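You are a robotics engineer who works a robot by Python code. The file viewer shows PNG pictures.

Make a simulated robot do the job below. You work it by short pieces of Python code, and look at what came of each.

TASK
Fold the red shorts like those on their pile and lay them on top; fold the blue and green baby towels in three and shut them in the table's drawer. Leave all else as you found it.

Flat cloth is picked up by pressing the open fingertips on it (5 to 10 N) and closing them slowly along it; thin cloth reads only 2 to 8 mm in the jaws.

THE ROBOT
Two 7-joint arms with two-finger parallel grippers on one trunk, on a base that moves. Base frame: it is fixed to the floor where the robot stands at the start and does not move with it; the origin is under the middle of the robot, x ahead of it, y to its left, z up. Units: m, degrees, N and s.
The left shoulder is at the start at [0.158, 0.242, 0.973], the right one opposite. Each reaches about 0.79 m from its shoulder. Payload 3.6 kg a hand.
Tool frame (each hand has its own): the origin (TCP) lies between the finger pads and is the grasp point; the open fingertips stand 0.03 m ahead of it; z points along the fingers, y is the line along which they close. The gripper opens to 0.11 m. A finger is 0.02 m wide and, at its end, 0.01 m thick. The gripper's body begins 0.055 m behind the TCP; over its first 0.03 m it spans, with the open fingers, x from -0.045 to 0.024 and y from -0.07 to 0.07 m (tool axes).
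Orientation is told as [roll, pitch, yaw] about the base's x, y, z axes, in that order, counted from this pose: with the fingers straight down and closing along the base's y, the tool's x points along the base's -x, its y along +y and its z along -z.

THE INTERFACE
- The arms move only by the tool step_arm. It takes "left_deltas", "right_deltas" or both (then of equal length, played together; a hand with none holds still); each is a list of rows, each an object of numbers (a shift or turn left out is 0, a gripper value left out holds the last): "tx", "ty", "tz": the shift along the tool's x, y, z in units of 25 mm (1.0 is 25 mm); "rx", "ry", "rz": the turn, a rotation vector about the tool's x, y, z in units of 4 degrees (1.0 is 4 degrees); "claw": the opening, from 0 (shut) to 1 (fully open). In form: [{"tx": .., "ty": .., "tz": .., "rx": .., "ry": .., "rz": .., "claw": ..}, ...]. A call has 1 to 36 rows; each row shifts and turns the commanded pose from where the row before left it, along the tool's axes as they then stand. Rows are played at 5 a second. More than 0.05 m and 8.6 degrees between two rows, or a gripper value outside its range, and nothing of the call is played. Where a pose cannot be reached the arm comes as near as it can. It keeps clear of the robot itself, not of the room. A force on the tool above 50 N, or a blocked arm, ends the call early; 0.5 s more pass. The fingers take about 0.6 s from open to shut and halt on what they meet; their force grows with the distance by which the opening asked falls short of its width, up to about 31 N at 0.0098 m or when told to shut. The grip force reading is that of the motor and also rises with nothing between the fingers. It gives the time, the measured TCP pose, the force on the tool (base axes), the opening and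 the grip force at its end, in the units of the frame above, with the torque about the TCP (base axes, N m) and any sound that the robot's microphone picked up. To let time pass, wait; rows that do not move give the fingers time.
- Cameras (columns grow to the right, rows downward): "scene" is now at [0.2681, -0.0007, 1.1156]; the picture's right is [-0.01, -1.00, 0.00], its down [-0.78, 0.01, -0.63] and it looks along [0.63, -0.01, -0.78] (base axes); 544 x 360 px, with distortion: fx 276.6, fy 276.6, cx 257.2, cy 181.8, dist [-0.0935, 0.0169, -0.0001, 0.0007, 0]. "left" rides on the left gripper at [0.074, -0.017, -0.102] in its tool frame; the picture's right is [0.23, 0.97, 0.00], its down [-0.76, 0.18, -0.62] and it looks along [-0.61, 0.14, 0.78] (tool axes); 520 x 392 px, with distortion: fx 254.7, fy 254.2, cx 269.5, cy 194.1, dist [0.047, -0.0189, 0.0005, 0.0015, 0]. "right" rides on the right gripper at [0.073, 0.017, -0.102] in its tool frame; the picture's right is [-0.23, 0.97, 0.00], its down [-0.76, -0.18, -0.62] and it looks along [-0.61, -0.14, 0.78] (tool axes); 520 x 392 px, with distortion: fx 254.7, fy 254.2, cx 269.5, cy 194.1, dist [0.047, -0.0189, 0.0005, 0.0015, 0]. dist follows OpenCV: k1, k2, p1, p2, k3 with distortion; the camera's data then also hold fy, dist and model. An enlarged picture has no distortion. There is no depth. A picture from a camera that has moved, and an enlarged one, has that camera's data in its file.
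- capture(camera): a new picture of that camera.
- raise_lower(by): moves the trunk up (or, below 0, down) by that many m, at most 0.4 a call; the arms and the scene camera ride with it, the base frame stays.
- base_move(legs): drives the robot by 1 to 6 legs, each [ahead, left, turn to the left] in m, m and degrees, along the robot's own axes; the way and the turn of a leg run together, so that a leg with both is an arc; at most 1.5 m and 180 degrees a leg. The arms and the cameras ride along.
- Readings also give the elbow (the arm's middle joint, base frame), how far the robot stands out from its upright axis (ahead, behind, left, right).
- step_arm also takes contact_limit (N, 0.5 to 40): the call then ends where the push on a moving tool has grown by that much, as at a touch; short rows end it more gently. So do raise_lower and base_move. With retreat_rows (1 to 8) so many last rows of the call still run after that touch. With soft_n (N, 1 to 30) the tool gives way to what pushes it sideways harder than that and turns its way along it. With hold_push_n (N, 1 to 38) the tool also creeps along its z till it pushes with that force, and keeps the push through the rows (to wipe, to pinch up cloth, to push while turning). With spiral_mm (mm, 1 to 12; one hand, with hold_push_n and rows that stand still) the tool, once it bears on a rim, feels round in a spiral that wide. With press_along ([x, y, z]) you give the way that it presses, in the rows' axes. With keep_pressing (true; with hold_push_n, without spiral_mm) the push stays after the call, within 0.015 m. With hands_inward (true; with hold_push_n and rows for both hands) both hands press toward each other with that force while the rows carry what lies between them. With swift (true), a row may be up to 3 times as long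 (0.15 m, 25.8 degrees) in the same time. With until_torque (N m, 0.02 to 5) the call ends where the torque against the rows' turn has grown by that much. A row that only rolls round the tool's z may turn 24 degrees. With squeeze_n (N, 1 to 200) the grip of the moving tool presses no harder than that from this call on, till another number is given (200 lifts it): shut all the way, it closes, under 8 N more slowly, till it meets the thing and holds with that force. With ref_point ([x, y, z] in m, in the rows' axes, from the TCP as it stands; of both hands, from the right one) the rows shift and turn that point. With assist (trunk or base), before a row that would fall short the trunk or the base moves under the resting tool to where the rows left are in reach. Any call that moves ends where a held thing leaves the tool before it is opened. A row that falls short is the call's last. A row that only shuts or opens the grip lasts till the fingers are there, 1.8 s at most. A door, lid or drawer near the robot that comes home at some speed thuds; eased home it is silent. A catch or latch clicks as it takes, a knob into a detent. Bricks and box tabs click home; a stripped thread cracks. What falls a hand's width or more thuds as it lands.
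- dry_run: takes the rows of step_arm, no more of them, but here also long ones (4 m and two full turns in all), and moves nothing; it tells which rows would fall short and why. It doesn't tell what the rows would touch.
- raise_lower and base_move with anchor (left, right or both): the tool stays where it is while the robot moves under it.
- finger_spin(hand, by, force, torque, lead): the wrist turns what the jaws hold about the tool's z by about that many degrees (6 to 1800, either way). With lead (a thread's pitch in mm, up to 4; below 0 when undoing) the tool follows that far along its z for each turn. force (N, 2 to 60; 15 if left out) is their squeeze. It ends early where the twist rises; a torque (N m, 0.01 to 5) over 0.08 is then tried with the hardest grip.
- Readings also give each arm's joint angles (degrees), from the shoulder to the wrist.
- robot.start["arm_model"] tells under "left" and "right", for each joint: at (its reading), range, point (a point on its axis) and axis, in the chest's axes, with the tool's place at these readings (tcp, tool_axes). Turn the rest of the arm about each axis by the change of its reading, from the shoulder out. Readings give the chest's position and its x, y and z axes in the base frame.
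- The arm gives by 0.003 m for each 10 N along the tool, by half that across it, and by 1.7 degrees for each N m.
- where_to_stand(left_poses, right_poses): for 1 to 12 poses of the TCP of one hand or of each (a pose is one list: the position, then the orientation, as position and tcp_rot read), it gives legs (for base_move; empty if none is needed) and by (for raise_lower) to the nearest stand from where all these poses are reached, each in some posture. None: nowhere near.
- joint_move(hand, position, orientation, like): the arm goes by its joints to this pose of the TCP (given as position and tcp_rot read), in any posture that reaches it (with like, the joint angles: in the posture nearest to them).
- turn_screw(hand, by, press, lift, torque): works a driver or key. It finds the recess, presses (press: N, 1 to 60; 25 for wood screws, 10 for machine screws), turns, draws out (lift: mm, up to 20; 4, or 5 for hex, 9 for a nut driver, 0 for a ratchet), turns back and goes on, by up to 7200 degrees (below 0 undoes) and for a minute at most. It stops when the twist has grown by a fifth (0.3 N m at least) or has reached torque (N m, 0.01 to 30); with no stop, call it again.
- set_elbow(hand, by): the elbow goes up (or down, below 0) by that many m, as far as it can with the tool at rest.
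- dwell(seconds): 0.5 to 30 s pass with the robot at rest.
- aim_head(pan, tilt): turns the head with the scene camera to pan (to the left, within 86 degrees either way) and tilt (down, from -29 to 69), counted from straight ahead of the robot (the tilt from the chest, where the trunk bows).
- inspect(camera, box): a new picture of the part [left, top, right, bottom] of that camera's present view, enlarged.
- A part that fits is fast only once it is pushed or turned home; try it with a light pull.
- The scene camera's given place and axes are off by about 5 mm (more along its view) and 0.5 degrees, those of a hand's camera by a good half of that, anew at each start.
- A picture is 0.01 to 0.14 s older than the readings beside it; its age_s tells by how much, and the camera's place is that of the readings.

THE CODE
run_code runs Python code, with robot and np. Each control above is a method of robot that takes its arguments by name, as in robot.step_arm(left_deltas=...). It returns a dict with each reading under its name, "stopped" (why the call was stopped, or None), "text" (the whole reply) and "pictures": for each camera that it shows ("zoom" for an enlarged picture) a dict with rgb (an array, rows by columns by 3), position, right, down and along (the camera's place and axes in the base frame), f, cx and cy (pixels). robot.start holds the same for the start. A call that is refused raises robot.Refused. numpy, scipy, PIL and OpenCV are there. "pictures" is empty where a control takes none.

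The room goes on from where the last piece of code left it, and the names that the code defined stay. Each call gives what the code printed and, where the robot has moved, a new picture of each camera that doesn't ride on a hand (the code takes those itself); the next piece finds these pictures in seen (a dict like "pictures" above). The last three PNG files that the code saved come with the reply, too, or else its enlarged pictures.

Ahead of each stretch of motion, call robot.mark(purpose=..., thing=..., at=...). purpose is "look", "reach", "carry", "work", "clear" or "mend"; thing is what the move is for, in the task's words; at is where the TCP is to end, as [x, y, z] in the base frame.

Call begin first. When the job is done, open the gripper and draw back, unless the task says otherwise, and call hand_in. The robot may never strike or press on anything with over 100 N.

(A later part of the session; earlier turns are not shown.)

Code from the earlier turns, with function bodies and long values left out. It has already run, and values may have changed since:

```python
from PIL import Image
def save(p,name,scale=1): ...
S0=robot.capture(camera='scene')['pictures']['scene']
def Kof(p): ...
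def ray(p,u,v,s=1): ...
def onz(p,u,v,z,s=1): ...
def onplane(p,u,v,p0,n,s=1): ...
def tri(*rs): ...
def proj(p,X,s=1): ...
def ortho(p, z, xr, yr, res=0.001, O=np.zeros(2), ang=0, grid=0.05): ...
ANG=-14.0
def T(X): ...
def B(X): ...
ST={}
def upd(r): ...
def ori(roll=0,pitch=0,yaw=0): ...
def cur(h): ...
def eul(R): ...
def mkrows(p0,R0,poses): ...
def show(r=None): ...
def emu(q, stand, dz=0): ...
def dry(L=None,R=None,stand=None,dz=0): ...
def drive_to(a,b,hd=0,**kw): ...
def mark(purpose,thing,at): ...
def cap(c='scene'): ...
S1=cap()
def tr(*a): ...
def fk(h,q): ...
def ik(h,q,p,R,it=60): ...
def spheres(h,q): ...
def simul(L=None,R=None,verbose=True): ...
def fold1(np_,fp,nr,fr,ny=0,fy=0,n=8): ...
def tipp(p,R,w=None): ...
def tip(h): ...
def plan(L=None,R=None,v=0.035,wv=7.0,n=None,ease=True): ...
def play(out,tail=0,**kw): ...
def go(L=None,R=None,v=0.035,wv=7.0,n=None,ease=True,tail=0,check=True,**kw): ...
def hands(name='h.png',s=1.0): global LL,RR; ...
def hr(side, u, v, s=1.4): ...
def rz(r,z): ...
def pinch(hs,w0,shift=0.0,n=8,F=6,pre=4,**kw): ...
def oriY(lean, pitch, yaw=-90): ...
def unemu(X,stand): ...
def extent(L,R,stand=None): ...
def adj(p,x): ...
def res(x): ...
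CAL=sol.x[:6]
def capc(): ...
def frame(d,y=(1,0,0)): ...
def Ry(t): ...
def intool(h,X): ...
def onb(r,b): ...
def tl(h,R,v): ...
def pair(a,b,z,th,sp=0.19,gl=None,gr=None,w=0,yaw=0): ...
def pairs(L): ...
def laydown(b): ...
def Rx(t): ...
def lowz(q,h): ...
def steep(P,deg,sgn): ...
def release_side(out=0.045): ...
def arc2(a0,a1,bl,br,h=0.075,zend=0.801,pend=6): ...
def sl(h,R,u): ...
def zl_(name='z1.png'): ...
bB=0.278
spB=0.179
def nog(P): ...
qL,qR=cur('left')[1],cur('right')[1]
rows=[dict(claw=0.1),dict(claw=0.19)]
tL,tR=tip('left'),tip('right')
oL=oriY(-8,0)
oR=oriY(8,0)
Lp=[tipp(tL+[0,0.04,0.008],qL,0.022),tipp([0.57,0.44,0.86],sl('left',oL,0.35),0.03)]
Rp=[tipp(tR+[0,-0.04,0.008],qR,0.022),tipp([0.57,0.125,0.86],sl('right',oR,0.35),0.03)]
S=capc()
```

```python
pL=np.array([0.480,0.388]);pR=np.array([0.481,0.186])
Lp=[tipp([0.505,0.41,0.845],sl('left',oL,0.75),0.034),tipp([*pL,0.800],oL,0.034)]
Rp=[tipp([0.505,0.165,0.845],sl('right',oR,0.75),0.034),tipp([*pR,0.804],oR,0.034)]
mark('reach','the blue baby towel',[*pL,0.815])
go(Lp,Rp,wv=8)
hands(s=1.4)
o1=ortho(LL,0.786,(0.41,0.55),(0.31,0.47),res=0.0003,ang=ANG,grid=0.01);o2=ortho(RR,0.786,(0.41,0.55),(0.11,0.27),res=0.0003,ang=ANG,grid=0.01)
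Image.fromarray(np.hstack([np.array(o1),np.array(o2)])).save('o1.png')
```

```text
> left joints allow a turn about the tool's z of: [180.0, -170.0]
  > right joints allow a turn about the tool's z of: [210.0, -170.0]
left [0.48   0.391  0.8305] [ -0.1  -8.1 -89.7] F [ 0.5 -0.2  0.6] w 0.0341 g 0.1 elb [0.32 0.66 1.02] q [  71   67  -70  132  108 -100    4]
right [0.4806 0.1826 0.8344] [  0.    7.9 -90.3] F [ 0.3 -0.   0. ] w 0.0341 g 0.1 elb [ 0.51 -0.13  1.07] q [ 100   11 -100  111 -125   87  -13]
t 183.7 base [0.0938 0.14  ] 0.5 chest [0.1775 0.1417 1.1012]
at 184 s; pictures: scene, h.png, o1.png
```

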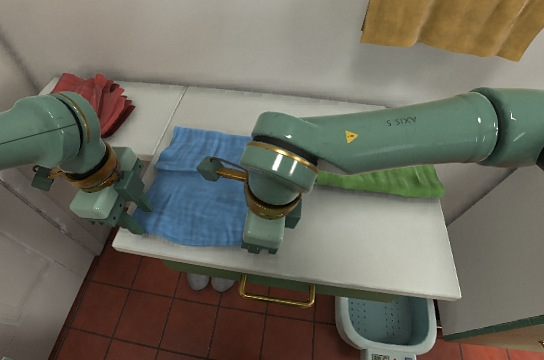

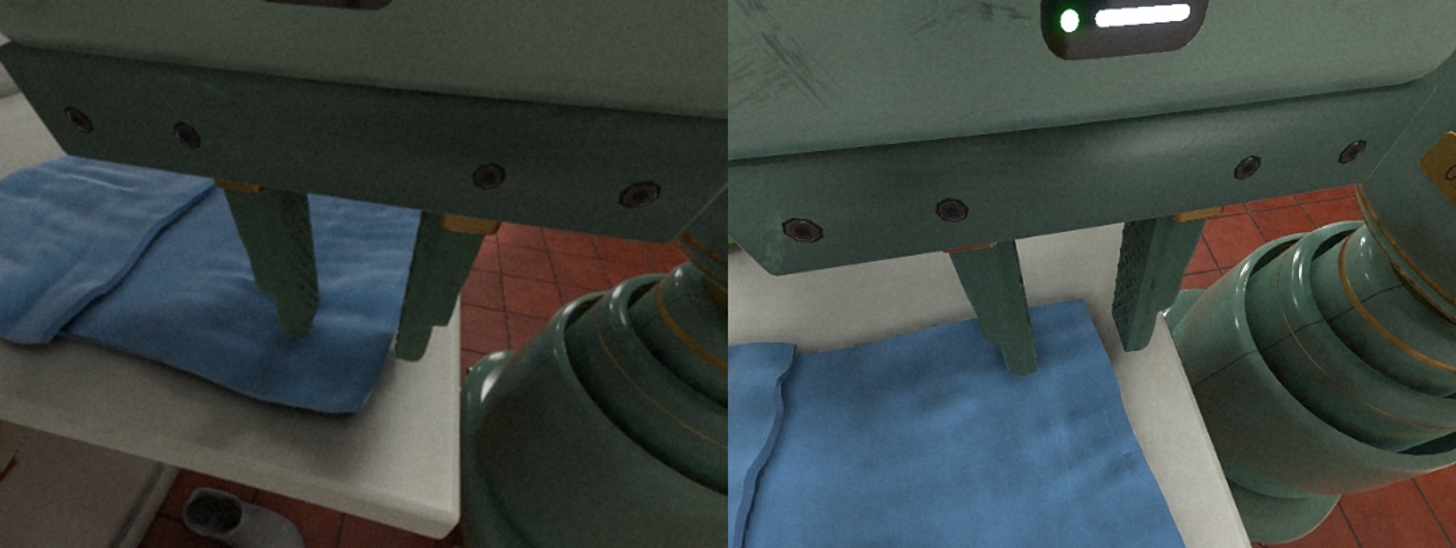

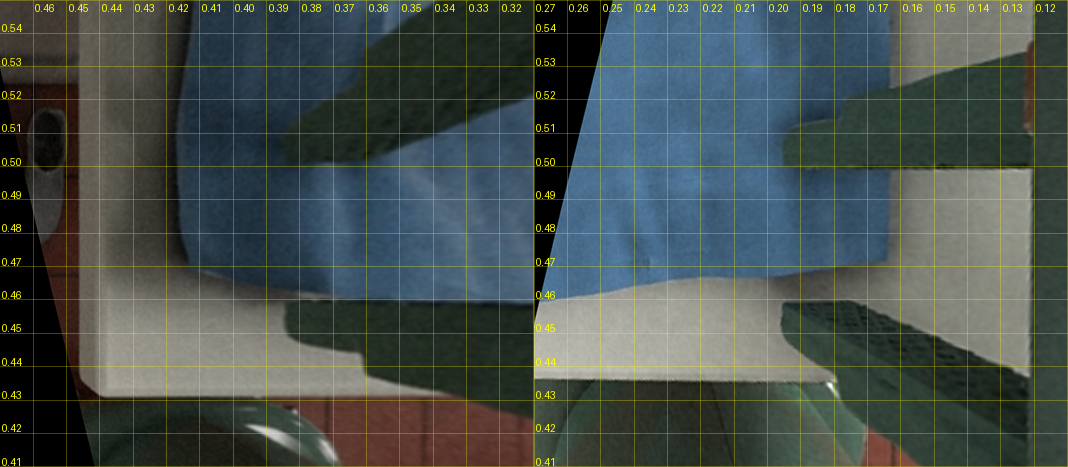

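```python
_plan=plan
def plan(L=None,R=None,*a,**k):
    out=_plan(L,R,*a,**k)
    for h,P in(('left',L),('right',R)):
        if P is not None and all(len(q)>2 and q[2]==0 for q in P) and ST[h+'_gripper_width']<0.02:
            out[h]=[(q[0],q[1],0.0) for q in out[h]]     # holding: stay shut from the first row
    return out
pL=np.array([0.477,0.389]);pR=np.array([0.481,0.187])
mark('work','the blue baby towel',[0.49,0.39,0.815])
go([tipp([*pL,0.789],oL)],[tipp([*pR,0.793],oR)],v=0.008)
pinch(['left','right'],0.034,0.011,n=7,F=6,pre=4)
print(tip('left'),tip('right'))
hands(s=1.4)
```

```text
> left joints allow a turn about the tool's z of: [180.0, -170.0]
  > right joints allow a turn about the tool's z of: [210.0, -170.0]
left [0.4771 0.394  0.8184] [ -0.2  -8.1 -90.2] F [-0.  -0.4  0.5] w 0.0341 g 0.1 elb [0.32 0.66 1.02] q [ 69  67 -70 132 106 -99   2]
right [0.4812 0.183  0.822 ] [  0.    8.  -89.8] F [0. 0. 0.] w 0.0341 g 0.0 elb [ 0.51 -0.13  1.06] q [  99   11 -102  110 -126   86  -13]
t 184.6 base [0.0938 0.14  ] 0.5 chest [0.1776 0.1418 1.1012]
  > left joints allow a turn about the tool's z of: [170.0, -170.0]
  > right joints allow a turn about the tool's z of: [210.0, -170.0]
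left [0.4876 0.3924 0.8133] [ -0.1  -8.  -90.3] F [-1.6 -0.5  6.2] w 0.0049 g 6.6 elb [0.32 0.66 1.02] q [ 69  65 -71 129 106 -99   0]
right [0.4906 0.1839 0.8189] [  0.    8.2 -89.9] F [-1.8  0.5  5.4] w 0.0066 g 4.8 elb [ 0.51 -0.13  1.06] q [  98   11 -102  108 -125   85  -15]
t 187.6 base [0.0938 0.14  ] 0.5 chest [0.1764 0.1414 1.1013]
[0.4876 0.3883 0.7836] [0.4906 0.1882 0.7892]
at 188 s; pictures: scene, h.png
```

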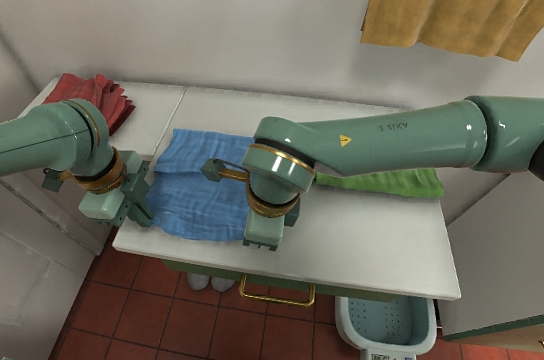

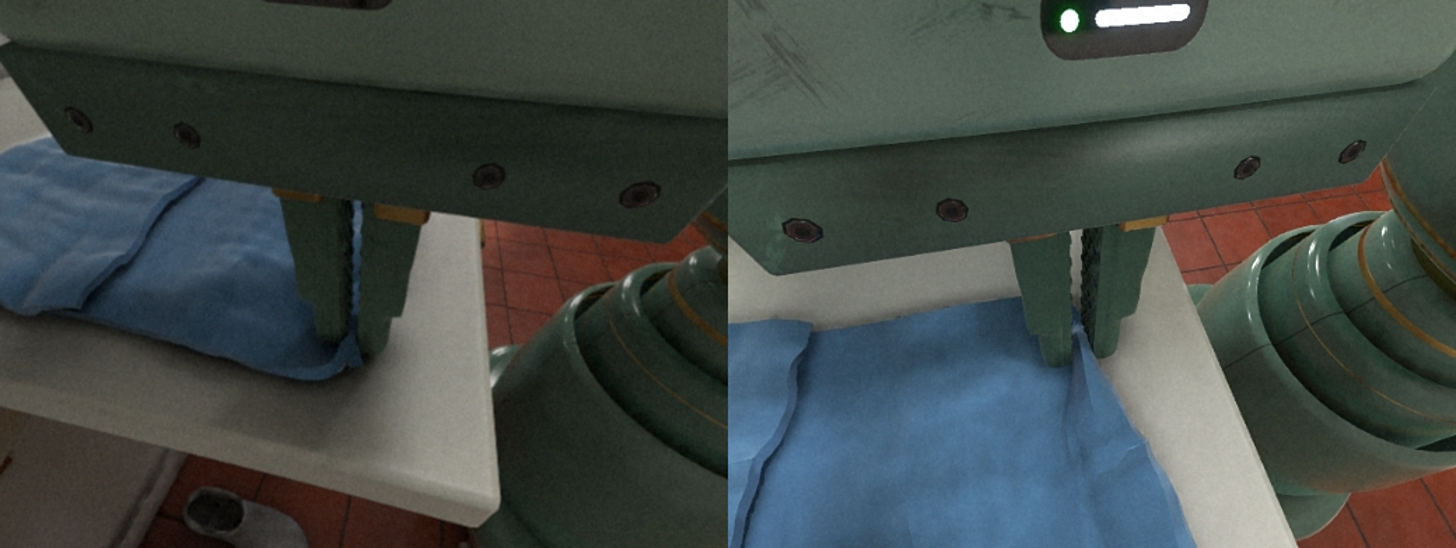

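```python
Lp,Rp=arc2(0.489,0.686,0.387,0.189,h=0.078,pend=8)
extent(Lp[-1:],Rp[-1:])
mark('work','the blue baby towel',Lp[-1][0])
go(Lp,Rp,v=0.016)
hands(s=1.4);S=capc();save(S,'s.png',2)
```

```text
left e0.000 bmax 0.60 amax 0.78 zmin 0.88 elb [0.44 0.55 1.01] [  82   36  -68   67  125 -112  -26]
  right e0.000 bmax 0.25 amax 0.78 zmin 0.88 elb [ 0.51 -0.07  1.06] [  97    0  -96   48 -100   89  -69]
  > left joints allow a turn about the tool's z of: [170.0, -230.0]
  > right joints allow a turn about the tool's z of: [250.0, -100.0]
left [0.6906 0.3964 0.8279] [ -8.1 -15.4 -87.5] F [-0.2 -0.8  0.8] w 0.0048 g 5.8 elb [0.44 0.55 1.01] q [  82   36  -66   67  124 -113  -25]
right [0.6914 0.1804 0.8312] [ -8.5  16.  -92.2] F [-0.6  0.4  1.5] w 0.0064 g 4.7 elb [ 0.51 -0.07  1.06] q [  97    0  -96   48 -100   89  -70]
t 192.0 base [0.0938 0.14  ] 0.5 chest [0.1772 0.1419 1.1014]
at 192 s; pictures: scene, h.png, s.png
```

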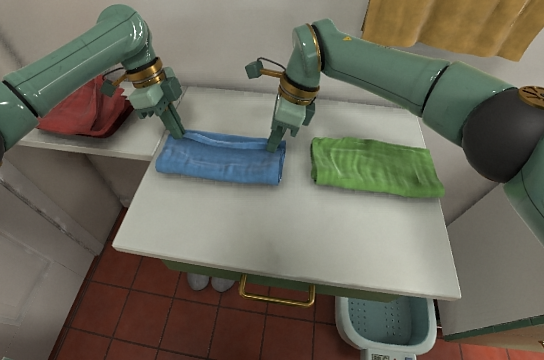

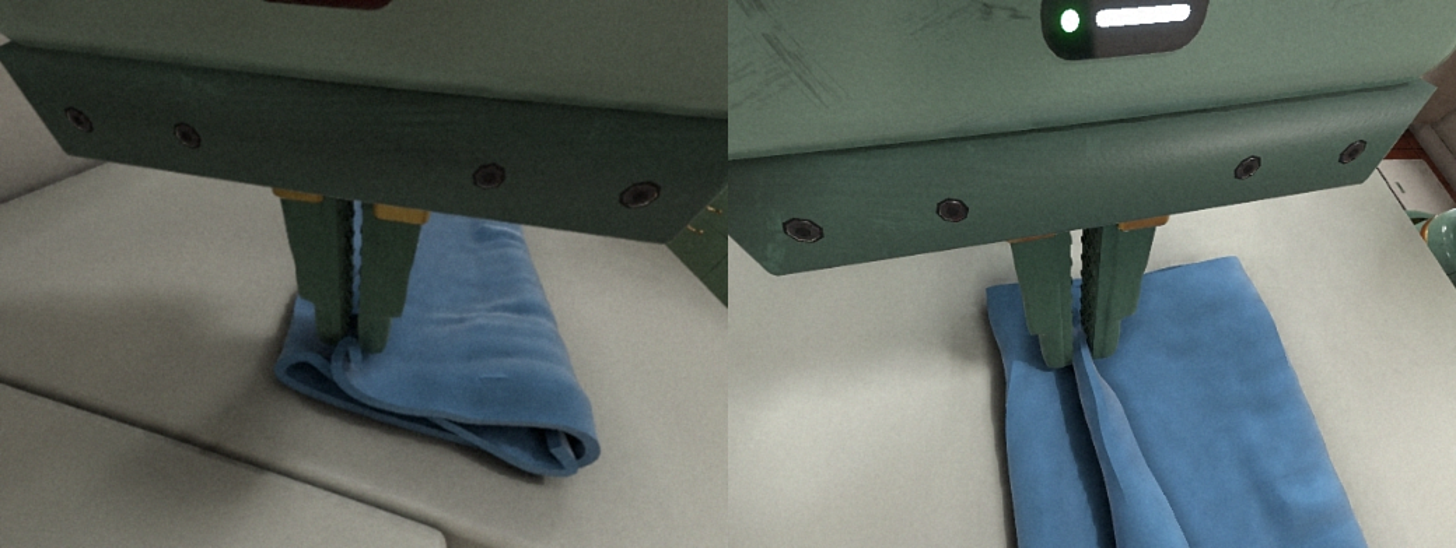

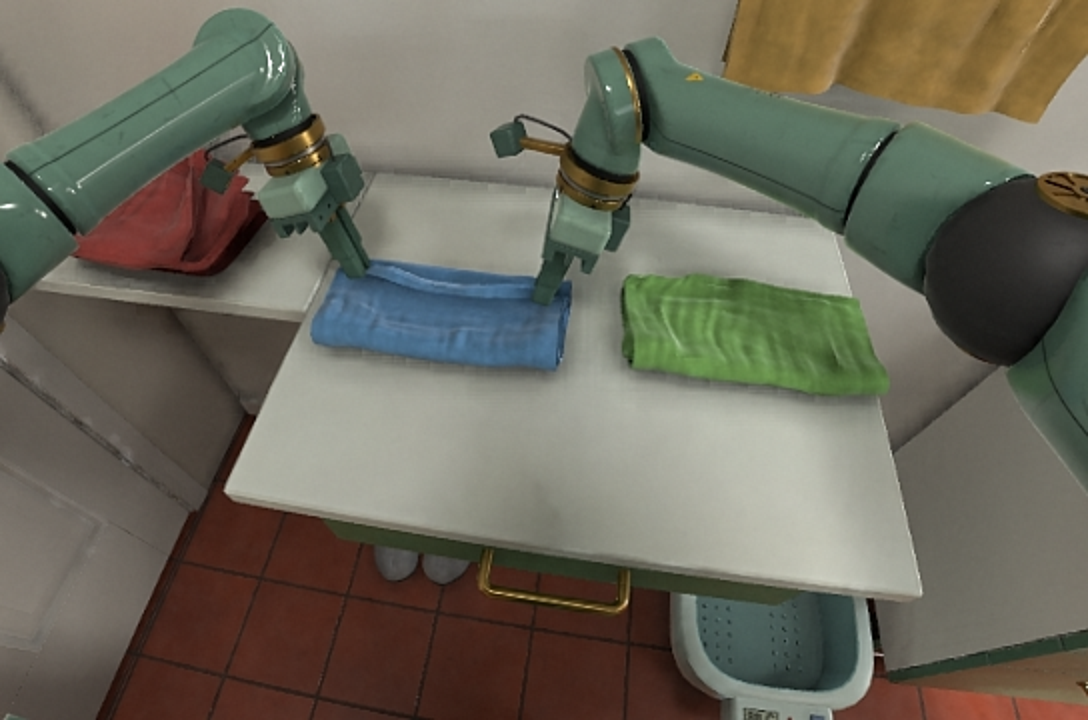

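```python
mark('clear','the blue baby towel',[0.70,0.396,0.835])
Lp=[tipp([0.691,0.387,0.804],oriY(-16,4),0.02),tipp([0.701,0.387,0.806],oriY(-16,0),0.045)]
Rp=[tipp([0.691,0.189,0.809],oriY(16,4),0.02),tipp([0.701,0.189,0.810],oriY(16,0),0.045)]
go(Lp,Rp,n=4,tail=2)
hands(s=1.4)
```

```text
> left joints allow a turn about the tool's z of: [150.0, -210.0]
  > right joints allow a turn about the tool's z of: [240.0, -110.0]
left [0.7014 0.395  0.8345] [ -0.1 -16.3 -90. ] F [ 0.2 -0.   0.3] w 0.0447 g 0.0 elb [0.43 0.56 1.  ] q [  80   39  -63   73  117 -106  -28]
right [0.7016 0.1812 0.8377] [  0.   15.7 -90. ] F [-0.2  0.  -0.2] w 0.0452 g 0.0 elb [ 0.51 -0.08  1.06] q [  98    3  -96   56 -105   82  -62]
t 193.3 base [0.0938 0.14  ] 0.5 chest [0.1777 0.1419 1.1013]
at 193 s; pictures: scene, h.png
```

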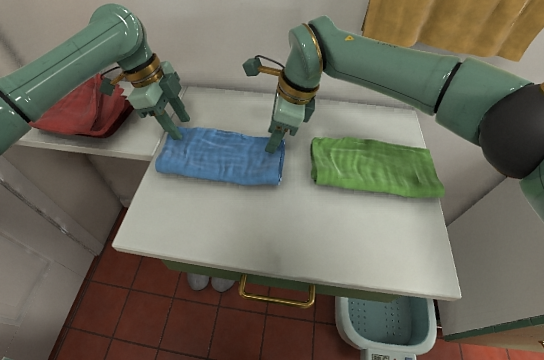

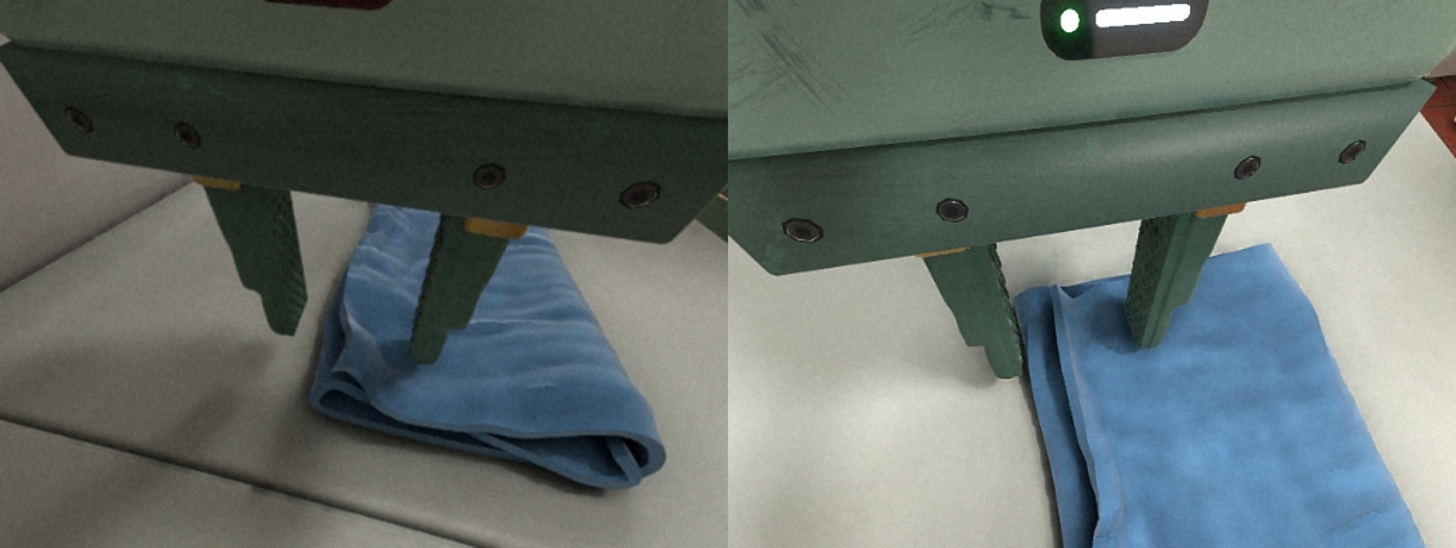

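```python
Lp=[tipp([0.69,0.39,0.86],oriY(-14,-3,-82),0.045),tipp([0.58,0.42,0.93],oriY(-5,-10,-35),0.045)]
Rp=[tipp([0.69,0.18,0.86],oriY(16,-5),0.045),tipp([0.56,-0.02,0.93],oriY(20,-25),0.045)]
mark('clear','the blue baby towel',Lp[-1][0])
go(Lp,Rp)
S5=capc();save(S5,'s.png',2)
ZH=adj(robot.inspect(camera='scene',box=[150,240,410,330])['pictures']['zoom'],CAL);save(ZH,'z1.png',2)
S0a=adj(S0,CAL);S1a=adj(S1,CAL)
print('cornerL',tr(ray(S0a,390,528,2),ray(S1a,434,686,2),ray(S5,485,587,2)))
print('cornerR',tr(ray(S0a,546,566,2),ray(S1a,578,686,2),ray(S5,620,608,2)))
print('baseL',tr(ray(S0a,399,488,2),ray(S1a,435,648,2),ray(S5,488,553,2)))
print('front BL',tr(ray(S0a,251,472,2),ray(S1a,277,656,2),ray(S5,340,540,2)),'front BR',tr(ray(S0a,752,589,2),ray(S1a,738,655,2),ray(S5,782,604,2)))
ortho(S5,0.797,(0.38,0.88),(-0.2,0.5),res=0.0007,ang=ANG).save('o1.png')
```

```text
> left joints allow a turn about the tool's z of: [260.0, -120.0]
  > right joints allow a turn about the tool's z of: [250.0, -140.0]
left [0.5746 0.4226 0.9592] [  1.6 -11.  -35.6] F [-0.2 -0.4  0.1] w 0.0447 g 0.0 elb [0.35 0.65 1.09] q [  99   64  -74  119  124 -111   54]
right [ 0.5473 -0.0305  0.9549] [ 26.6  18.  -81.4] F [ 0.2 -0.1 -0.5] w 0.0452 g 0.1 elb [ 0.37 -0.36  1.12] q [ 111   64  -94  138 -126   75  -36]
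t 196.2 base [0.0938 0.14  ] 0.5 chest [0.1777 0.1418 1.1013]
cornerL (array([0.4088, 0.1998, 0.6927]), [0.0002, 0.0008, 0.0007])
cornerR (array([0.4068, 0.0735, 0.7   ]), [0.0009, 0.0009, 0.0004])
baseL (array([0.438 , 0.2008, 0.7048]), [0.0001, 0.0003, 0.0002])
front BL (array([0.4439, 0.3689, 0.64  ]), [0.0016, 0.002, 0.0012]) front BR (array([ 0.4396, -0.0926,  0.6585]), [0.0017, 0.0003, 0.002])
at 196 s; pictures: scene, s.png, z1.png, o1.png
```

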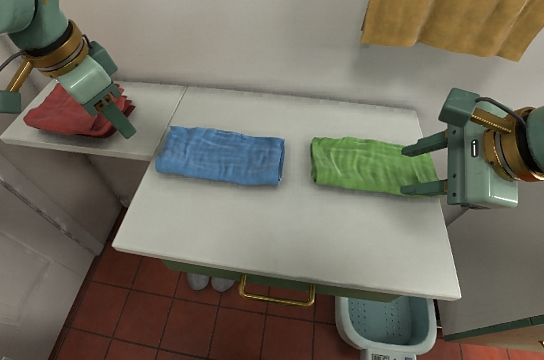

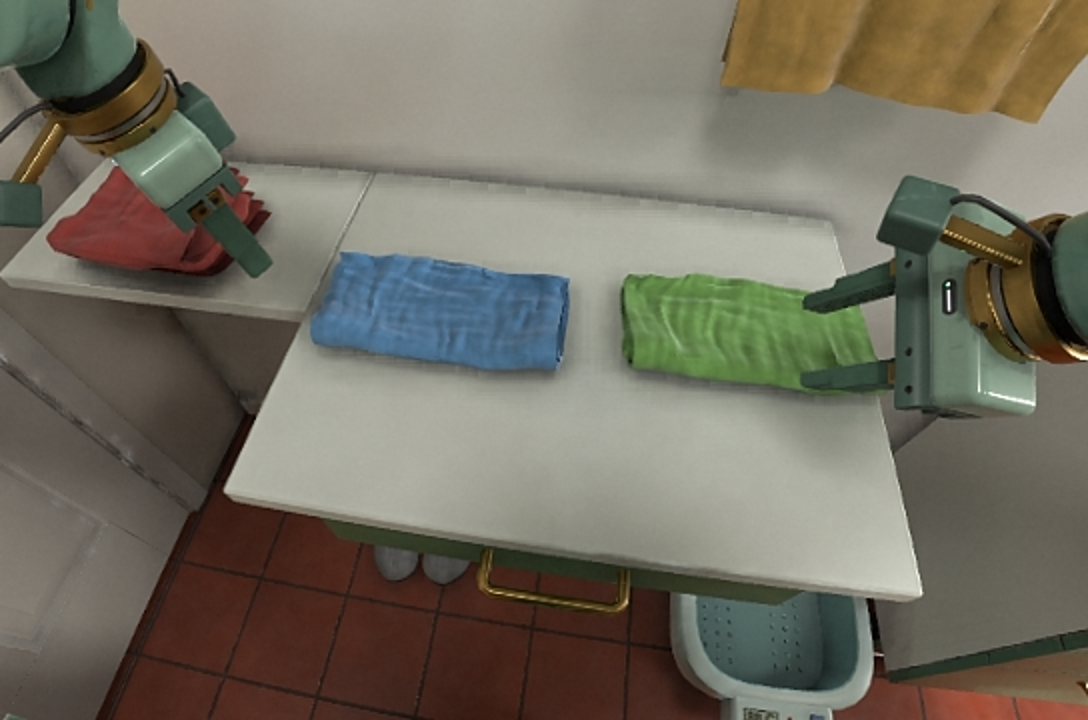

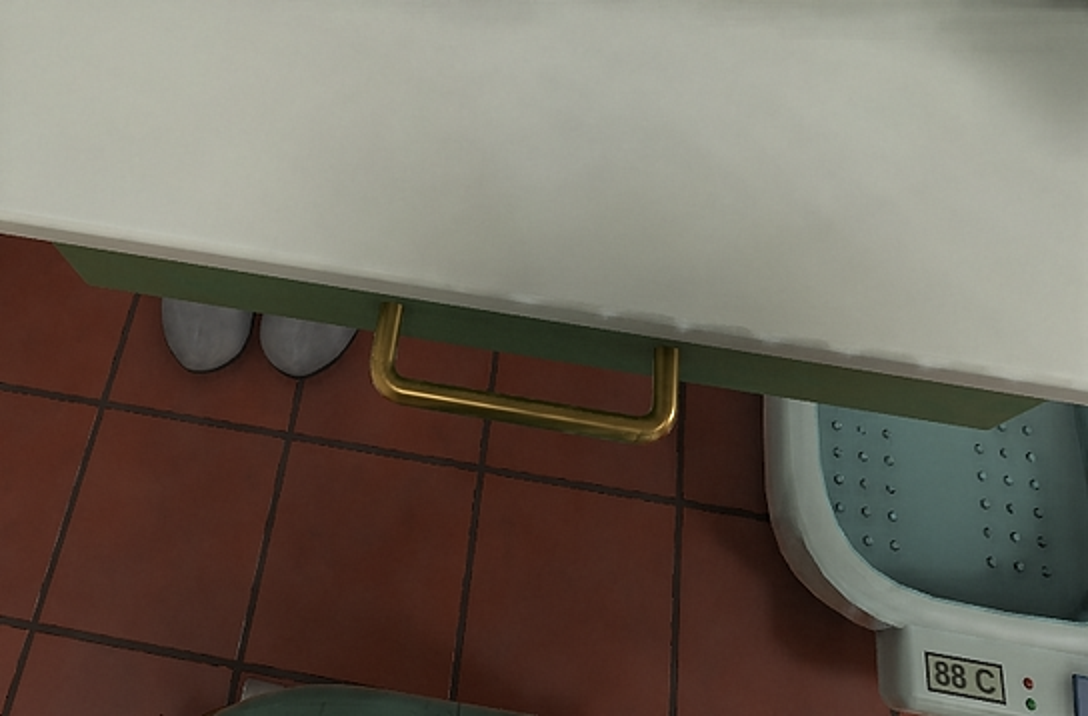

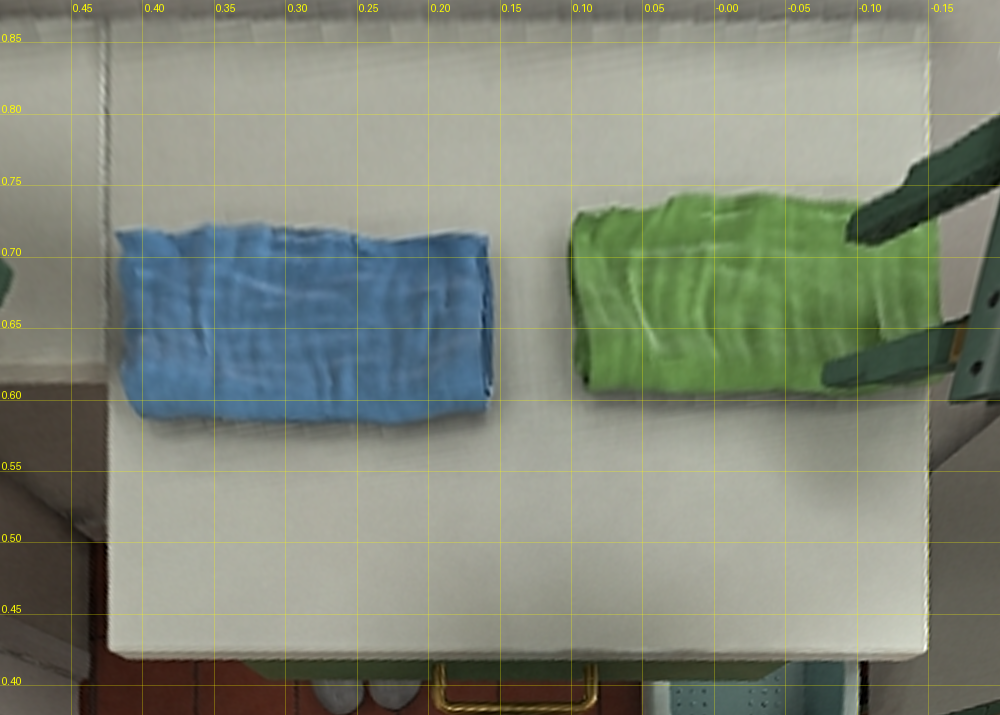

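```python
def hpose(a,b,lean,pitch,w=None,z=0.697,back=0.0):
    R=oriY(lean,pitch);return tipp(np.array([a,b,z])+(0.015-back)*R[:,2],R,w)
def ends(a,b,z,pitch,sp=0.19,rl=0,w=None): return tipp([a,b+sp/2,z],ori(-rl,pitch,0),w),tipp([a,b-sp/2,z],ori(rl,pitch,0),w)
def seq(L): P=[ends(*x) for x in L];return [p[0] for p in P],[p[1] for p in P]
for st in[(-0.04,0.27,0),(-0.06,0.24,0),(-0.06,0.137,0),(-0.10,0.2,0)]:
  for dz in(0,-0.1):
    st2=(st[0]+(0.045 if dz else 0),)+st[1:]
    for lean,pe in[(20,-55),(20,-25)]:
        Rp=[([0.40,0.05,0.85],oriY(20,-40)),hpose(0.405,0.12,lean,-55),hpose(0.315,0.12,lean,(-55+pe)/2),hpose(0.225,0.12,lean,pe)]
        print(st,dz,lean,pe,dry(None,Rp,st2,dz)[:150])
    Lp,Rp=seq([(0.6,0.28,0.88,-20),(0.652,0.285,0.785,-25),(0.36,0.137,0.86,-10),(0.36,0.137,0.665,-10)])
    print('   blue',dry(Lp,Rp,st2,dz)[:200].replace('\n','|'))
    Lp,Rp=seq([(0.6,0.0,0.88,-20),(0.672,-0.028,0.785,-25),(0.36,0.137,0.86,-10),(0.36,0.137,0.68,-10)])
    print('   green',dry(Lp,Rp,st2,dz)[:200].replace('\n','|'))
```

```text
(-0.04, 0.27, 0) 0 20 -55 right hand would fall short: row 2, 3, 4 (row 2: joint 4, 5 at its end (1 is at the shoulder); short by 0.157 m and 15.0 degrees; another posture of t
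(-0.04, 0.27, 0) 0 20 -25 right hand would fall short: row 2, 3, 4 (row 2: joint 4, 5 at its end (1 is at the shoulder); short by 0.157 m and 15.0 degrees; the last pose is in 
   blue every row is in reach
   green left hand would fall short: row 1, 2, 3 (row 1: joint 2 at its end (1 is at the shoulder); short by 0.038 m and 3.0 degrees; another posture of the arm reaches the last pose; with assist the robot loo
(-0.04, 0.27, 0) -0.1 20 -55 right hand would fall short: row 1, 2, 3, 4 (row 1: joint 4 at its end (1 is at the shoulder); short by 0.05 m and 10.0 degrees; the last pose is in r
(-0.04, 0.27, 0) -0.1 20 -25 right hand would fall short: row 1, 2, 3, 4 (row 1: joint 4 at its end (1 is at the shoulder); short by 0.05 m and 10.0 degrees; the last pose is in r
   blue right hand would fall short: row 3, 4 (row 3: joint 4 at its end (1 is at the shoulder); short by 0.021 m and 1.0 degrees; another posture of the arm reaches the last pose; with assist the robot looks
   green left hand would fall short: row 1, 2, 3 (row 1: joint 2 at its end (1 is at the shoulder); short by 0.018 m and 1.0 degrees; another posture of the arm reaches the last pose; with assist the robot loo
(-0.06, 0.24, 0) 0 20 -55 right hand would fall short: row 1, 2, 3, 4 (row 1: joint 5 at its end (1 is at the shoulder); short by 0.006 m and 1.0 degrees; another posture of th
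(-0.06, 0.24, 0) 0 20 -25 right hand would fall short: row 1, 2, 3, 4 (row 1: joint 5 at its end (1 is at the shoulder); short by 0.006 m and 1.0 degrees; another posture of th
   blue every row is in reach
   green left hand would fall short: row 1, 2, 3 (row 1: joint 2 at its end (1 is at the shoulder); short by 0.026 m and 2.0 degrees; another posture of the arm reaches the last pose; with assist the robot loo
(-0.06, 0.24, 0) -0.1 20 -55 right hand would fall short: row 1, 2, 3, 4 (row 1: joint 4 at its end (1 is at the shoulder); short by 0.025 m and 9.0 degrees; the last pose is in r
(-0.06, 0.24, 0) -0.1 20 -25 right hand would fall short: row 1, 2, 3, 4 (row 1: joint 4 at its end (1 is at the shoulder); short by 0.025 m and 9.0 degrees; the last pose is in r
   blue right hand would fall short: row 4 (row 4: joint 4 at its end (1 is at the shoulder); short by 0.147 m and 0.0 degrees; another posture of the arm reaches the last pose; with assist the robot looks fo
   green left hand would fall short: row 2, 3 (row 2: joint 2 at its end (1 is at the shoulder); short by 0.12 m and 4.0 degrees; another posture of the arm reaches the last pose; with assist the robot looks f
(-0.06, 0.137, 0) 0 20 -55 right hand would fall short: row 1, 2, 3, 4 (row 1: joint 5 at its end (1 is at the shoulder); short by 0.033 m and 4.0 degrees; the last pose is in r
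(-0.06, 0.137, 0) 0 20 -25 right hand would fall short: row 1, 2, 3, 4 (row 1: joint 5 at its end (1 is at the shoulder); short by 0.033 m and 4.0 degrees; the last pose is in r
   blue every row is in reach
   green left hand would fall short: row 2 (row 2: joint 2 at its end (1 is at the shoulder); short by 0.042 m and 2.0 degrees; another posture of the arm reaches the last pose; with assist the robot looks for
(-0.06, 0.137, 0) -0.1 20 -55 right hand would fall short: row 1, 2, 3, 4 (row 1: joint 4 at its end (1 is at the shoulder); short by 0.054 m and 8.0 degrees; the last pose is in r
(-0.06, 0.137, 0) -0.1 20 -25 right hand would fall short: row 1, 2, 3, 4 (row 1: joint 4 at its end (1 is at the shoulder); short by 0.054 m and 8.0 degrees; the last pose is in r
   blue every row is in reach
   green every row is in reach
(-0.1, 0.2, 0) 0 20 -55 right hand would fall short: row 2, 3, 4 (row 2: joint 5 at its end (1 is at the shoulder); short by 0.16 m and 15.0 degrees; another posture of the a
(-0.1, 0.2, 0) 0 20 -25 right hand would fall short: row 2, 3, 4 (row 2: joint 5 at its end (1 is at the shoulder); short by 0.16 m and 15.0 degrees; another posture of the a
   blue right hand would fall short: row 2 (row 2: the arm is stretched; short by 0.017 m and 1.0 degrees; another posture of the arm reaches the last pose; with assist the robot looks for a place from which 
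   green left hand would fall short: row 1, 2, 3 (row 1: joint 2 at its end (1 is at the shoulder); short by 0.028 m and 2.0 degrees; another posture of the arm reaches the last pose; with assist the robot loo
(-0.1, 0.2, 0) -0.1 20 -55 right hand would fall short: row 2, 3, 4 (row 2: joint 4 at its end (1 is at the shoulder); short by 0.15 m and 15.0 degrees; the last pose is in reac
(-0.1, 0.2, 0) -0.1 20 -25 right hand would fall short: row 2, 3, 4 (row 2: joint 4 at its end (1 is at the shoulder); short by 0.15 m and 15.0 degrees; the last pose is in reac
   blue every row is in reach
   green left hand would fall short: row 2, 3 (row 2: joint 2 at its end (1 is at the shoulder); short by 0.112 m and 4.0 degrees; another posture of the arm reaches the last pose; with assist the robot looks
at 196 s; pictures: scene
```

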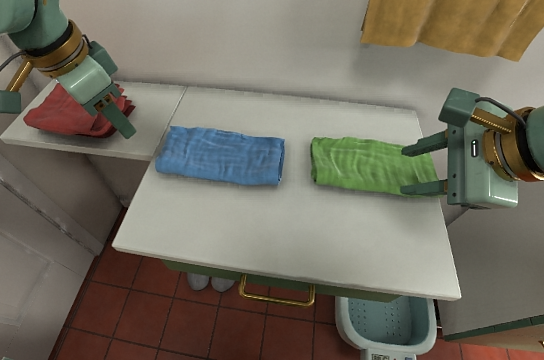

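```python
for st in[(-0.04,0.02,0),(-0.04,0.07,0),(-0.05,0.137,0)]:
    for lean,pe in[(-10,-55),(-25,-50),(-20,-25),(-10,-10)]:
        Lp=[([0.42,0.25,0.88],oriY(lean,-35)),hpose(0.405,0.155,lean,-55),hpose(0.315,0.155,lean,(-55+pe)/2),hpose(0.225,0.155,lean,pe)]
        print('L',st,lean,pe,dry(Lp,None,st)[:130])
    Lp,Rp=seq([(0.6,0.0,0.88,-20),(0.672,-0.028,0.785,-25),(0.36,0.137,0.86,-10),(0.36,0.137,0.68,-10)])
    print('   green',dry(Lp,Rp,st)[:200].replace('\n','|'))
for st in[(-0.05,0.24,0)]:
    for lean,pe in[(40,-50),(45,-30),(35,-20)]:
        Rp=[([0.42,0.03,0.85],oriY(30,-30)),hpose(0.405,0.12,lean,-50),hpose(0.315,0.12,lean,(-50+pe)/2),hpose(0.225,0.12,lean,pe)]
        print('R',st,lean,pe,dry(None,Rp,st)[:150])
```

```text
L (-0.04, 0.02, 0) -10 -55 every row is in reach
L (-0.04, 0.02, 0) -25 -50 every row is in reach
L (-0.04, 0.02, 0) -20 -25 every row is in reach
L (-0.04, 0.02, 0) -10 -10 every row is in reach
   green every row is in reach
L (-0.04, 0.07, 0) -10 -55 left hand would fall short: row 4 (row 4: the arm would meet the robot's body; short by 0.055 m and 0.0 degrees; the last pose is 
L (-0.04, 0.07, 0) -25 -50 every row is in reach
L (-0.04, 0.07, 0) -20 -25 every row is in reach
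L (-0.04, 0.07, 0) -10 -10 every row is in reach
   green every row is in reach
L (-0.05, 0.137, 0) -10 -55 left hand would fall short: row 4 (row 4: the arm would meet the robot's body; short by 0.083 m and 0.0 degrees; the last pose is 
L (-0.05, 0.137, 0) -25 -50 left hand would fall short: row 4 (row 4: the arm would meet the robot's body; short by 0.035 m and 1.0 degrees; the last pose is 
L (-0.05, 0.137, 0) -20 -25 left hand would fall short: row 4 (row 4: the arm would meet the robot's body; short by 0.052 m and 9.0 degrees; the last pose is 
L (-0.05, 0.137, 0) -10 -10 left hand would fall short: row 4 (row 4: the arm would meet the robot's body; short by 0.009 m and 3.0 degrees; the last pose is 
   green left hand would fall short: row 2 (row 2: joint 2 at its end (1 is at the shoulder); short by 0.029 m and 1.0 degrees; another posture of the arm reaches the last pose; with assist the robot looks for
R (-0.05, 0.24, 0) 40 -50 every row is in reach
R (-0.05, 0.24, 0) 45 -30 every row is in reach
R (-0.05, 0.24, 0) 35 -20 right hand would fall short: row 4 (row 4: joint 5 at its end (1 is at the shoulder); short by 0.009 m and 2.0 degrees; another posture of the arm rea
at 196 s; pictures: scene
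```

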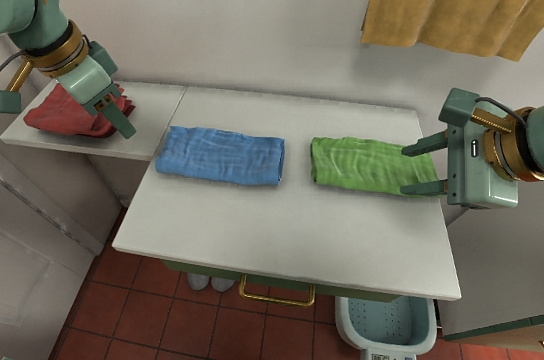

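```python
mark('reach',"the table's drawer",[0.36,0.165,0.73])
drive_to(-0.04,0.05,0)
Lp=[tipp([0.37,0.22,0.83],oriY(-18,-40,-80),0.036),hpose(0.405,0.145,-20,-55,0.036,back=0.045)]
Rp=[tipp([0.47,-0.13,0.92],ori(8,-20,-45),0.04),tipp([0.52,-0.14,0.89],ori(0,-22,0),0.04)]
extent(Lp,Rp)
go(Lp,Rp)
upd(robot.aim_head(pan=8,tilt=52))
hands(s=1.4);S6=capc();save(S6,'s.png',2)
```

```text
left [0.442  0.3281 0.9599] [  1.8 -11.1 -36.3] F [-0.2  0.1  0.7] w 0.0447 g 0.1 elb [0.22 0.56 1.09] q [  99   64  -74  119  124 -111   54]
right [ 0.4107 -0.1247  0.9553] [ 26.5  18.  -82.1] F [-0.1 -0.3 -0.1] w 0.0452 g 0.0 elb [ 0.23 -0.46  1.12] q [ 111   64  -94  138 -126   75  -36]
t 198.0 base [-0.0415  0.0504] 0.0 chest [0.0425 0.0512 1.1013]
  left e0.066 bmax 0.63 amax 0.42 zmin 0.85 elb [0.17 0.57 1.01] [ 63  69 -81 144  43 -79  26]
  left e0.000 bmax 0.56 amax 0.39 zmin 0.74 elb [0.18 0.51 0.91] [ 46  49 -94 129  -7 -73  27]
  right e0.000 bmax -0.02 amax 0.50 zmin 0.99 elb [ 0.3  -0.37  1.19] [ 127   39 -111  121 -128   96  -84]
  right e0.000 bmax -0.06 amax 0.53 zmin 0.96 elb [ 0.3  -0.38  1.17] [ 124   42 -117  113 -124   77 -128]
DRY: left hand would fall short: row 6, 7, 8, 9, 10, 11, 12, 13, 14, 16 (row 6: joint 4 at its end (1 is at the shoulder); short by 0.006 m and 2.0 degrees; another posture of the arm reaches the last pose; with assist the robot looks for a place from which the rows are in reach)
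Traceback (most recent call last):
  File "code79", line 7, in <module>
    go(Lp,Rp)
    ~~^^^^^^^
  File "code14", line 47, in go
    if 'every row is in reach' not in t: print('DRY:',t);raise RuntimeError('dry')
                                                         ^^^^^^^^^^^^^^^^^^^^^^^^^
RuntimeError: dry
at 198 s; pictures: scene
```

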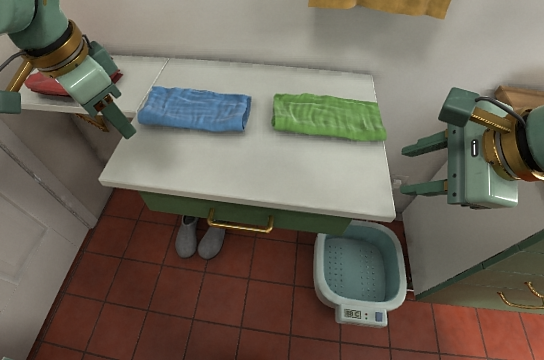

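```python
Lp=[tipp([0.385,0.21,0.82],oriY(-18,-18,-80),0.036),tipp([0.378,0.16,0.755],oriY(-20,-36),0.036),hpose(0.405,0.145,-20,-55,0.036,back=0.04)]
Rp=[tipp([0.46,-0.13,0.92],ori(10,-20,-55),0.04),tipp([0.50,-0.135,0.90],ori(4,-21,-25),0.04),tipp([0.53,-0.14,0.88],ori(0,-22,0),0.04)]
def corners(q):
    p,R=q[0],q[1];return np.array([p+R@[x,y,z] for x in(-0.045,0.024) for y in(-0.07,0.07) for z in(-0.055,-0.085)]+[p+R@[x,y,0.03] for x in(-.01,.01) for y in(-0.03,0.03)])
o=plan(Lp,Rp)
print('table clearance',min(max(0.428-c[0],c[2]-0.785) for q in o['left'] for c in corners(q)))
go(Lp,Rp)
upd(robot.aim_head(pan=8,tilt=52))
hands(s=1.4);S6=capc();save(S6,'s.png',2)
```

```text
table clearance 0.021223655725237656
  > left joints allow a turn about the tool's z of: [250.0, -250.0]
  > right joints allow a turn about the tool's z of: [330.0, -50.0]
left [0.3624 0.1635 0.7263] [  56.8  -11.5 -106.5] F [0.2 1.1 0.9] w 0.0357 g 0.0 elb [0.17 0.51 0.9 ] q [ 42  48 -88 128  -8 -71  24]
right [ 0.5189 -0.1392  0.9073] [ -0.1 -21.9  -0.1] F [-0.1 -0.1  0.3] w 0.0393 g 0.0 elb [ 0.3  -0.38  1.17] q [ 123   41 -117  111 -124   76 -128]
t 201.9 base [-0.0416  0.0504] 0.0 chest [0.0428 0.0514 1.1015]
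at 203 s; pictures: scene, h.png, s.png
```

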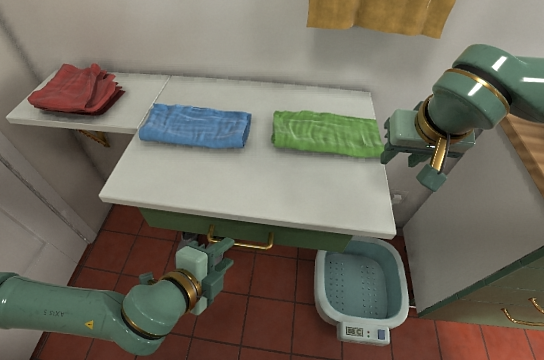

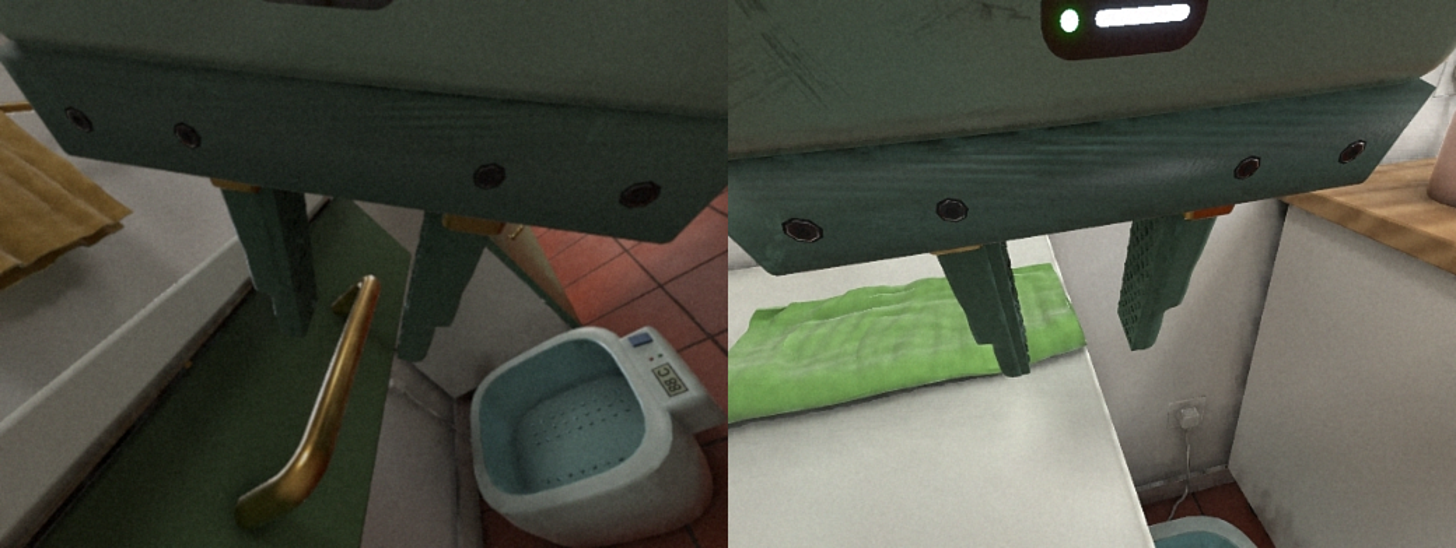

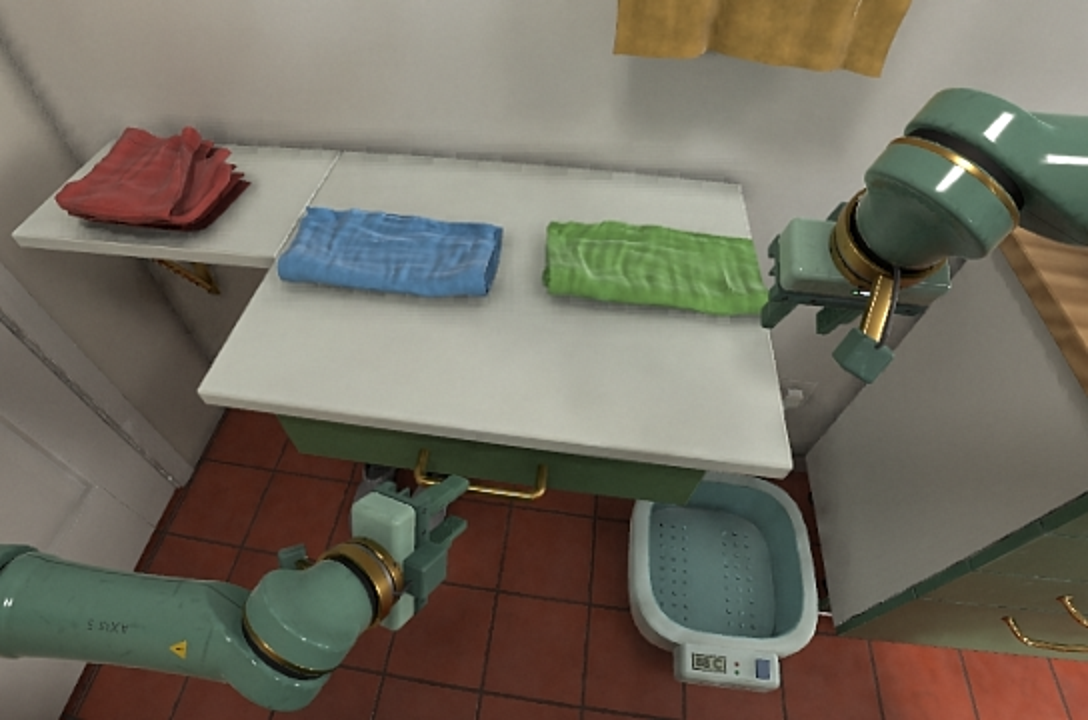

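```python
for n,rs in dict(cL=(hr('l',303,478),ray(S6,419,478,2)),cR=(hr('l',369,284),ray(S6,539,494,2)),bL=(hr('l',250,512),ray(S6,424,453,2)),bR=(hr('l',338,305),ray(S6,543,466,2))).items():
    X,e=tr(*rs);print(n,X,e,intool('left',X))
X=onb(hr('l',341,375),0.145);print(X,intool('left',X))
```

```text
cL [0.4096 0.2014 0.6978] [0.0004, 0.0004] [0.0544 0.0039 0.009 ]
cR [0.4098 0.0721 0.6973] [0.0002, 0.0002] [-0.067   0.003   0.0538]
bL [0.4404 0.2043 0.6988] [0.0017, 0.0017] [0.0655 0.0223 0.0312]
bR [0.4404 0.0712 0.7008] [0.0009, 0.0009] [-0.06    0.0235  0.0757]
[0.417  0.145  0.6927] [0.0044 0.0037 0.0368]
at 203 s; pictures: none, as the robot has not moved
```

```python
Rh=oriY(-20,-55)
Lp=[tipp(np.array([0.41,0.142,0.6975])+0.012*Rh[:,2],Rh,0.026)]
mark('reach',"the table's drawer",Lp[-1][0])
r=go(Lp,None,v=0.01,contact_limit=8)
if not r['stopped']:
    show(robot.step_arm(left_deltas=[dict(claw=0.1),dict(claw=0.0),dict(claw=0.0)]))
hands(s=1.4)
```

```text
> left joints allow a turn about the tool's z of: [250.0, -240.0]
left [0.3964 0.148  0.7078] [  56.3  -11.1 -106.5] F [0.1 0.8 1.1] w 0.0257 g 0.1 elb [0.19 0.49 0.89] q [ 45  43 -87 120  -5 -67  22]
right [ 0.5188 -0.1393  0.9076] [ -0.1 -22.   -0.2] F [-0.1 -0.3  0.1] w 0.0393 g 0.1 elb [ 0.3  -0.38  1.17] q [ 123   41 -117  111 -124   76 -128]
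t 205.2 base [-0.0416  0.0504] 0.0 chest [0.0428 0.0513 1.1015]
  > left joints allow a turn about the tool's z of: [250.0, -240.0]
left [0.3963 0.1481 0.7068] [  56.5  -11.1 -106.4] F [-2.   0.4  1.2] w 0.0117 g 31.0 elb [0.19 0.49 0.89] q [ 44  43 -87 120  -6 -67  22]
right [ 0.5188 -0.1393  0.9076] [ -0.1 -22.   -0.2] F [-0.1 -0.4  0.1] w 0.0393 g 0.1 elb [ 0.3  -0.38  1.17] q [ 123   41 -117  111 -124   76 -128]
t 206.4 base [-0.0416  0.0504] 0.0 chest [0.0427 0.0514 1.1015]
at 206 s; pictures: scene, h.png
```

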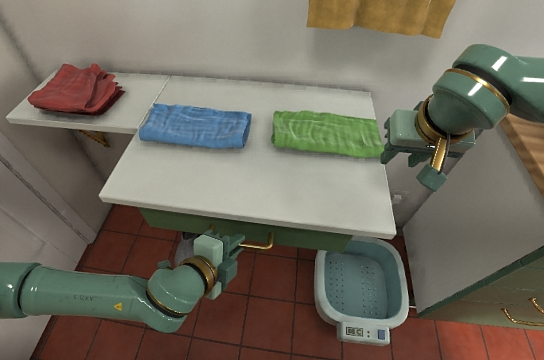

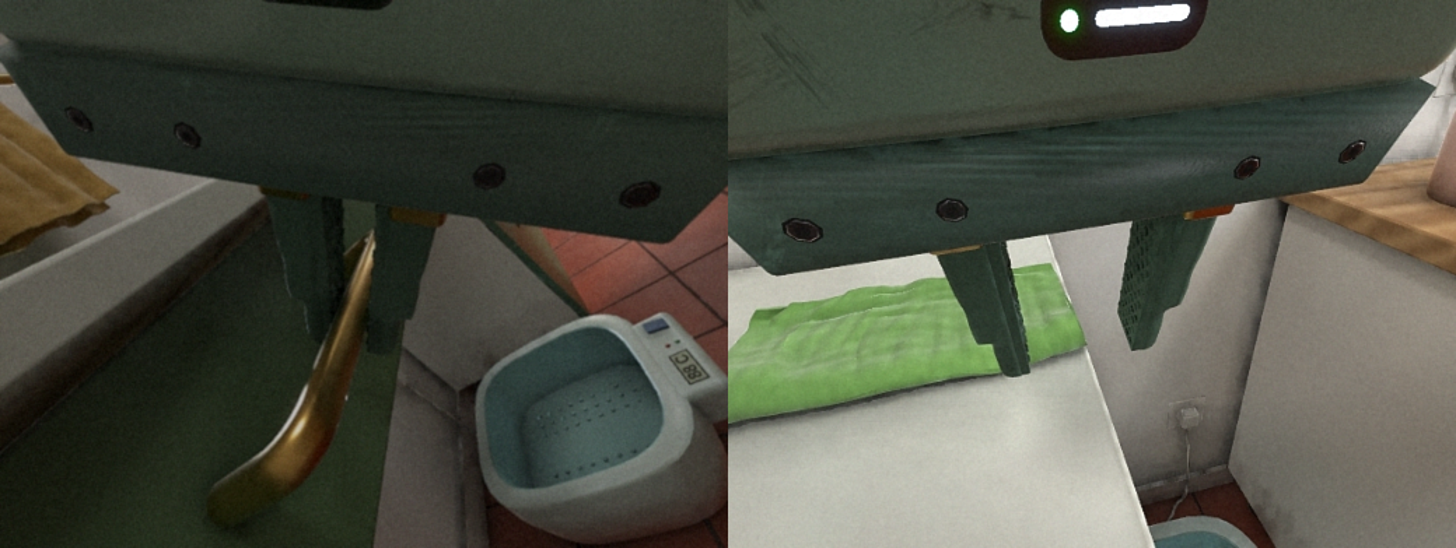

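```python
p0,R0_=cur('left')
o=plan([(p0+[-0.185,0,0],R0_)],None,v=0.012)
t=dry(o['left']);print(t)
if 'every row' in t:
    mark('work',"the table's drawer",p0+[-0.185,0,0])
    play(o,soft_n=8)
    hands(s=1.4);S=capc();save(S,'s.png',2)
```

```text
every row is in reach
  > left joints allow a turn about the tool's z of: [40.0, -280.0]
left [0.2179 0.1479 0.7066] [  56.9  -10.9 -106.5] F [10.6 -2.4  1. ] w 0.0117 g 30.6 elb [0.08 0.5  0.86] q [ 18  46 -93 132 -31 -82  29]
right [ 0.5199 -0.1396  0.907 ] [ -0.1 -21.9  -0.2] F [-0.  -0.3  0. ] w 0.0393 g 0.0 elb [ 0.3  -0.38  1.17] q [ 123   41 -117  111 -124   76 -128]
t 210.7 base [-0.0416  0.0504] 0.0 chest [0.0438 0.051  1.1014]
at 211 s; pictures: scene, h.png, s.png
```

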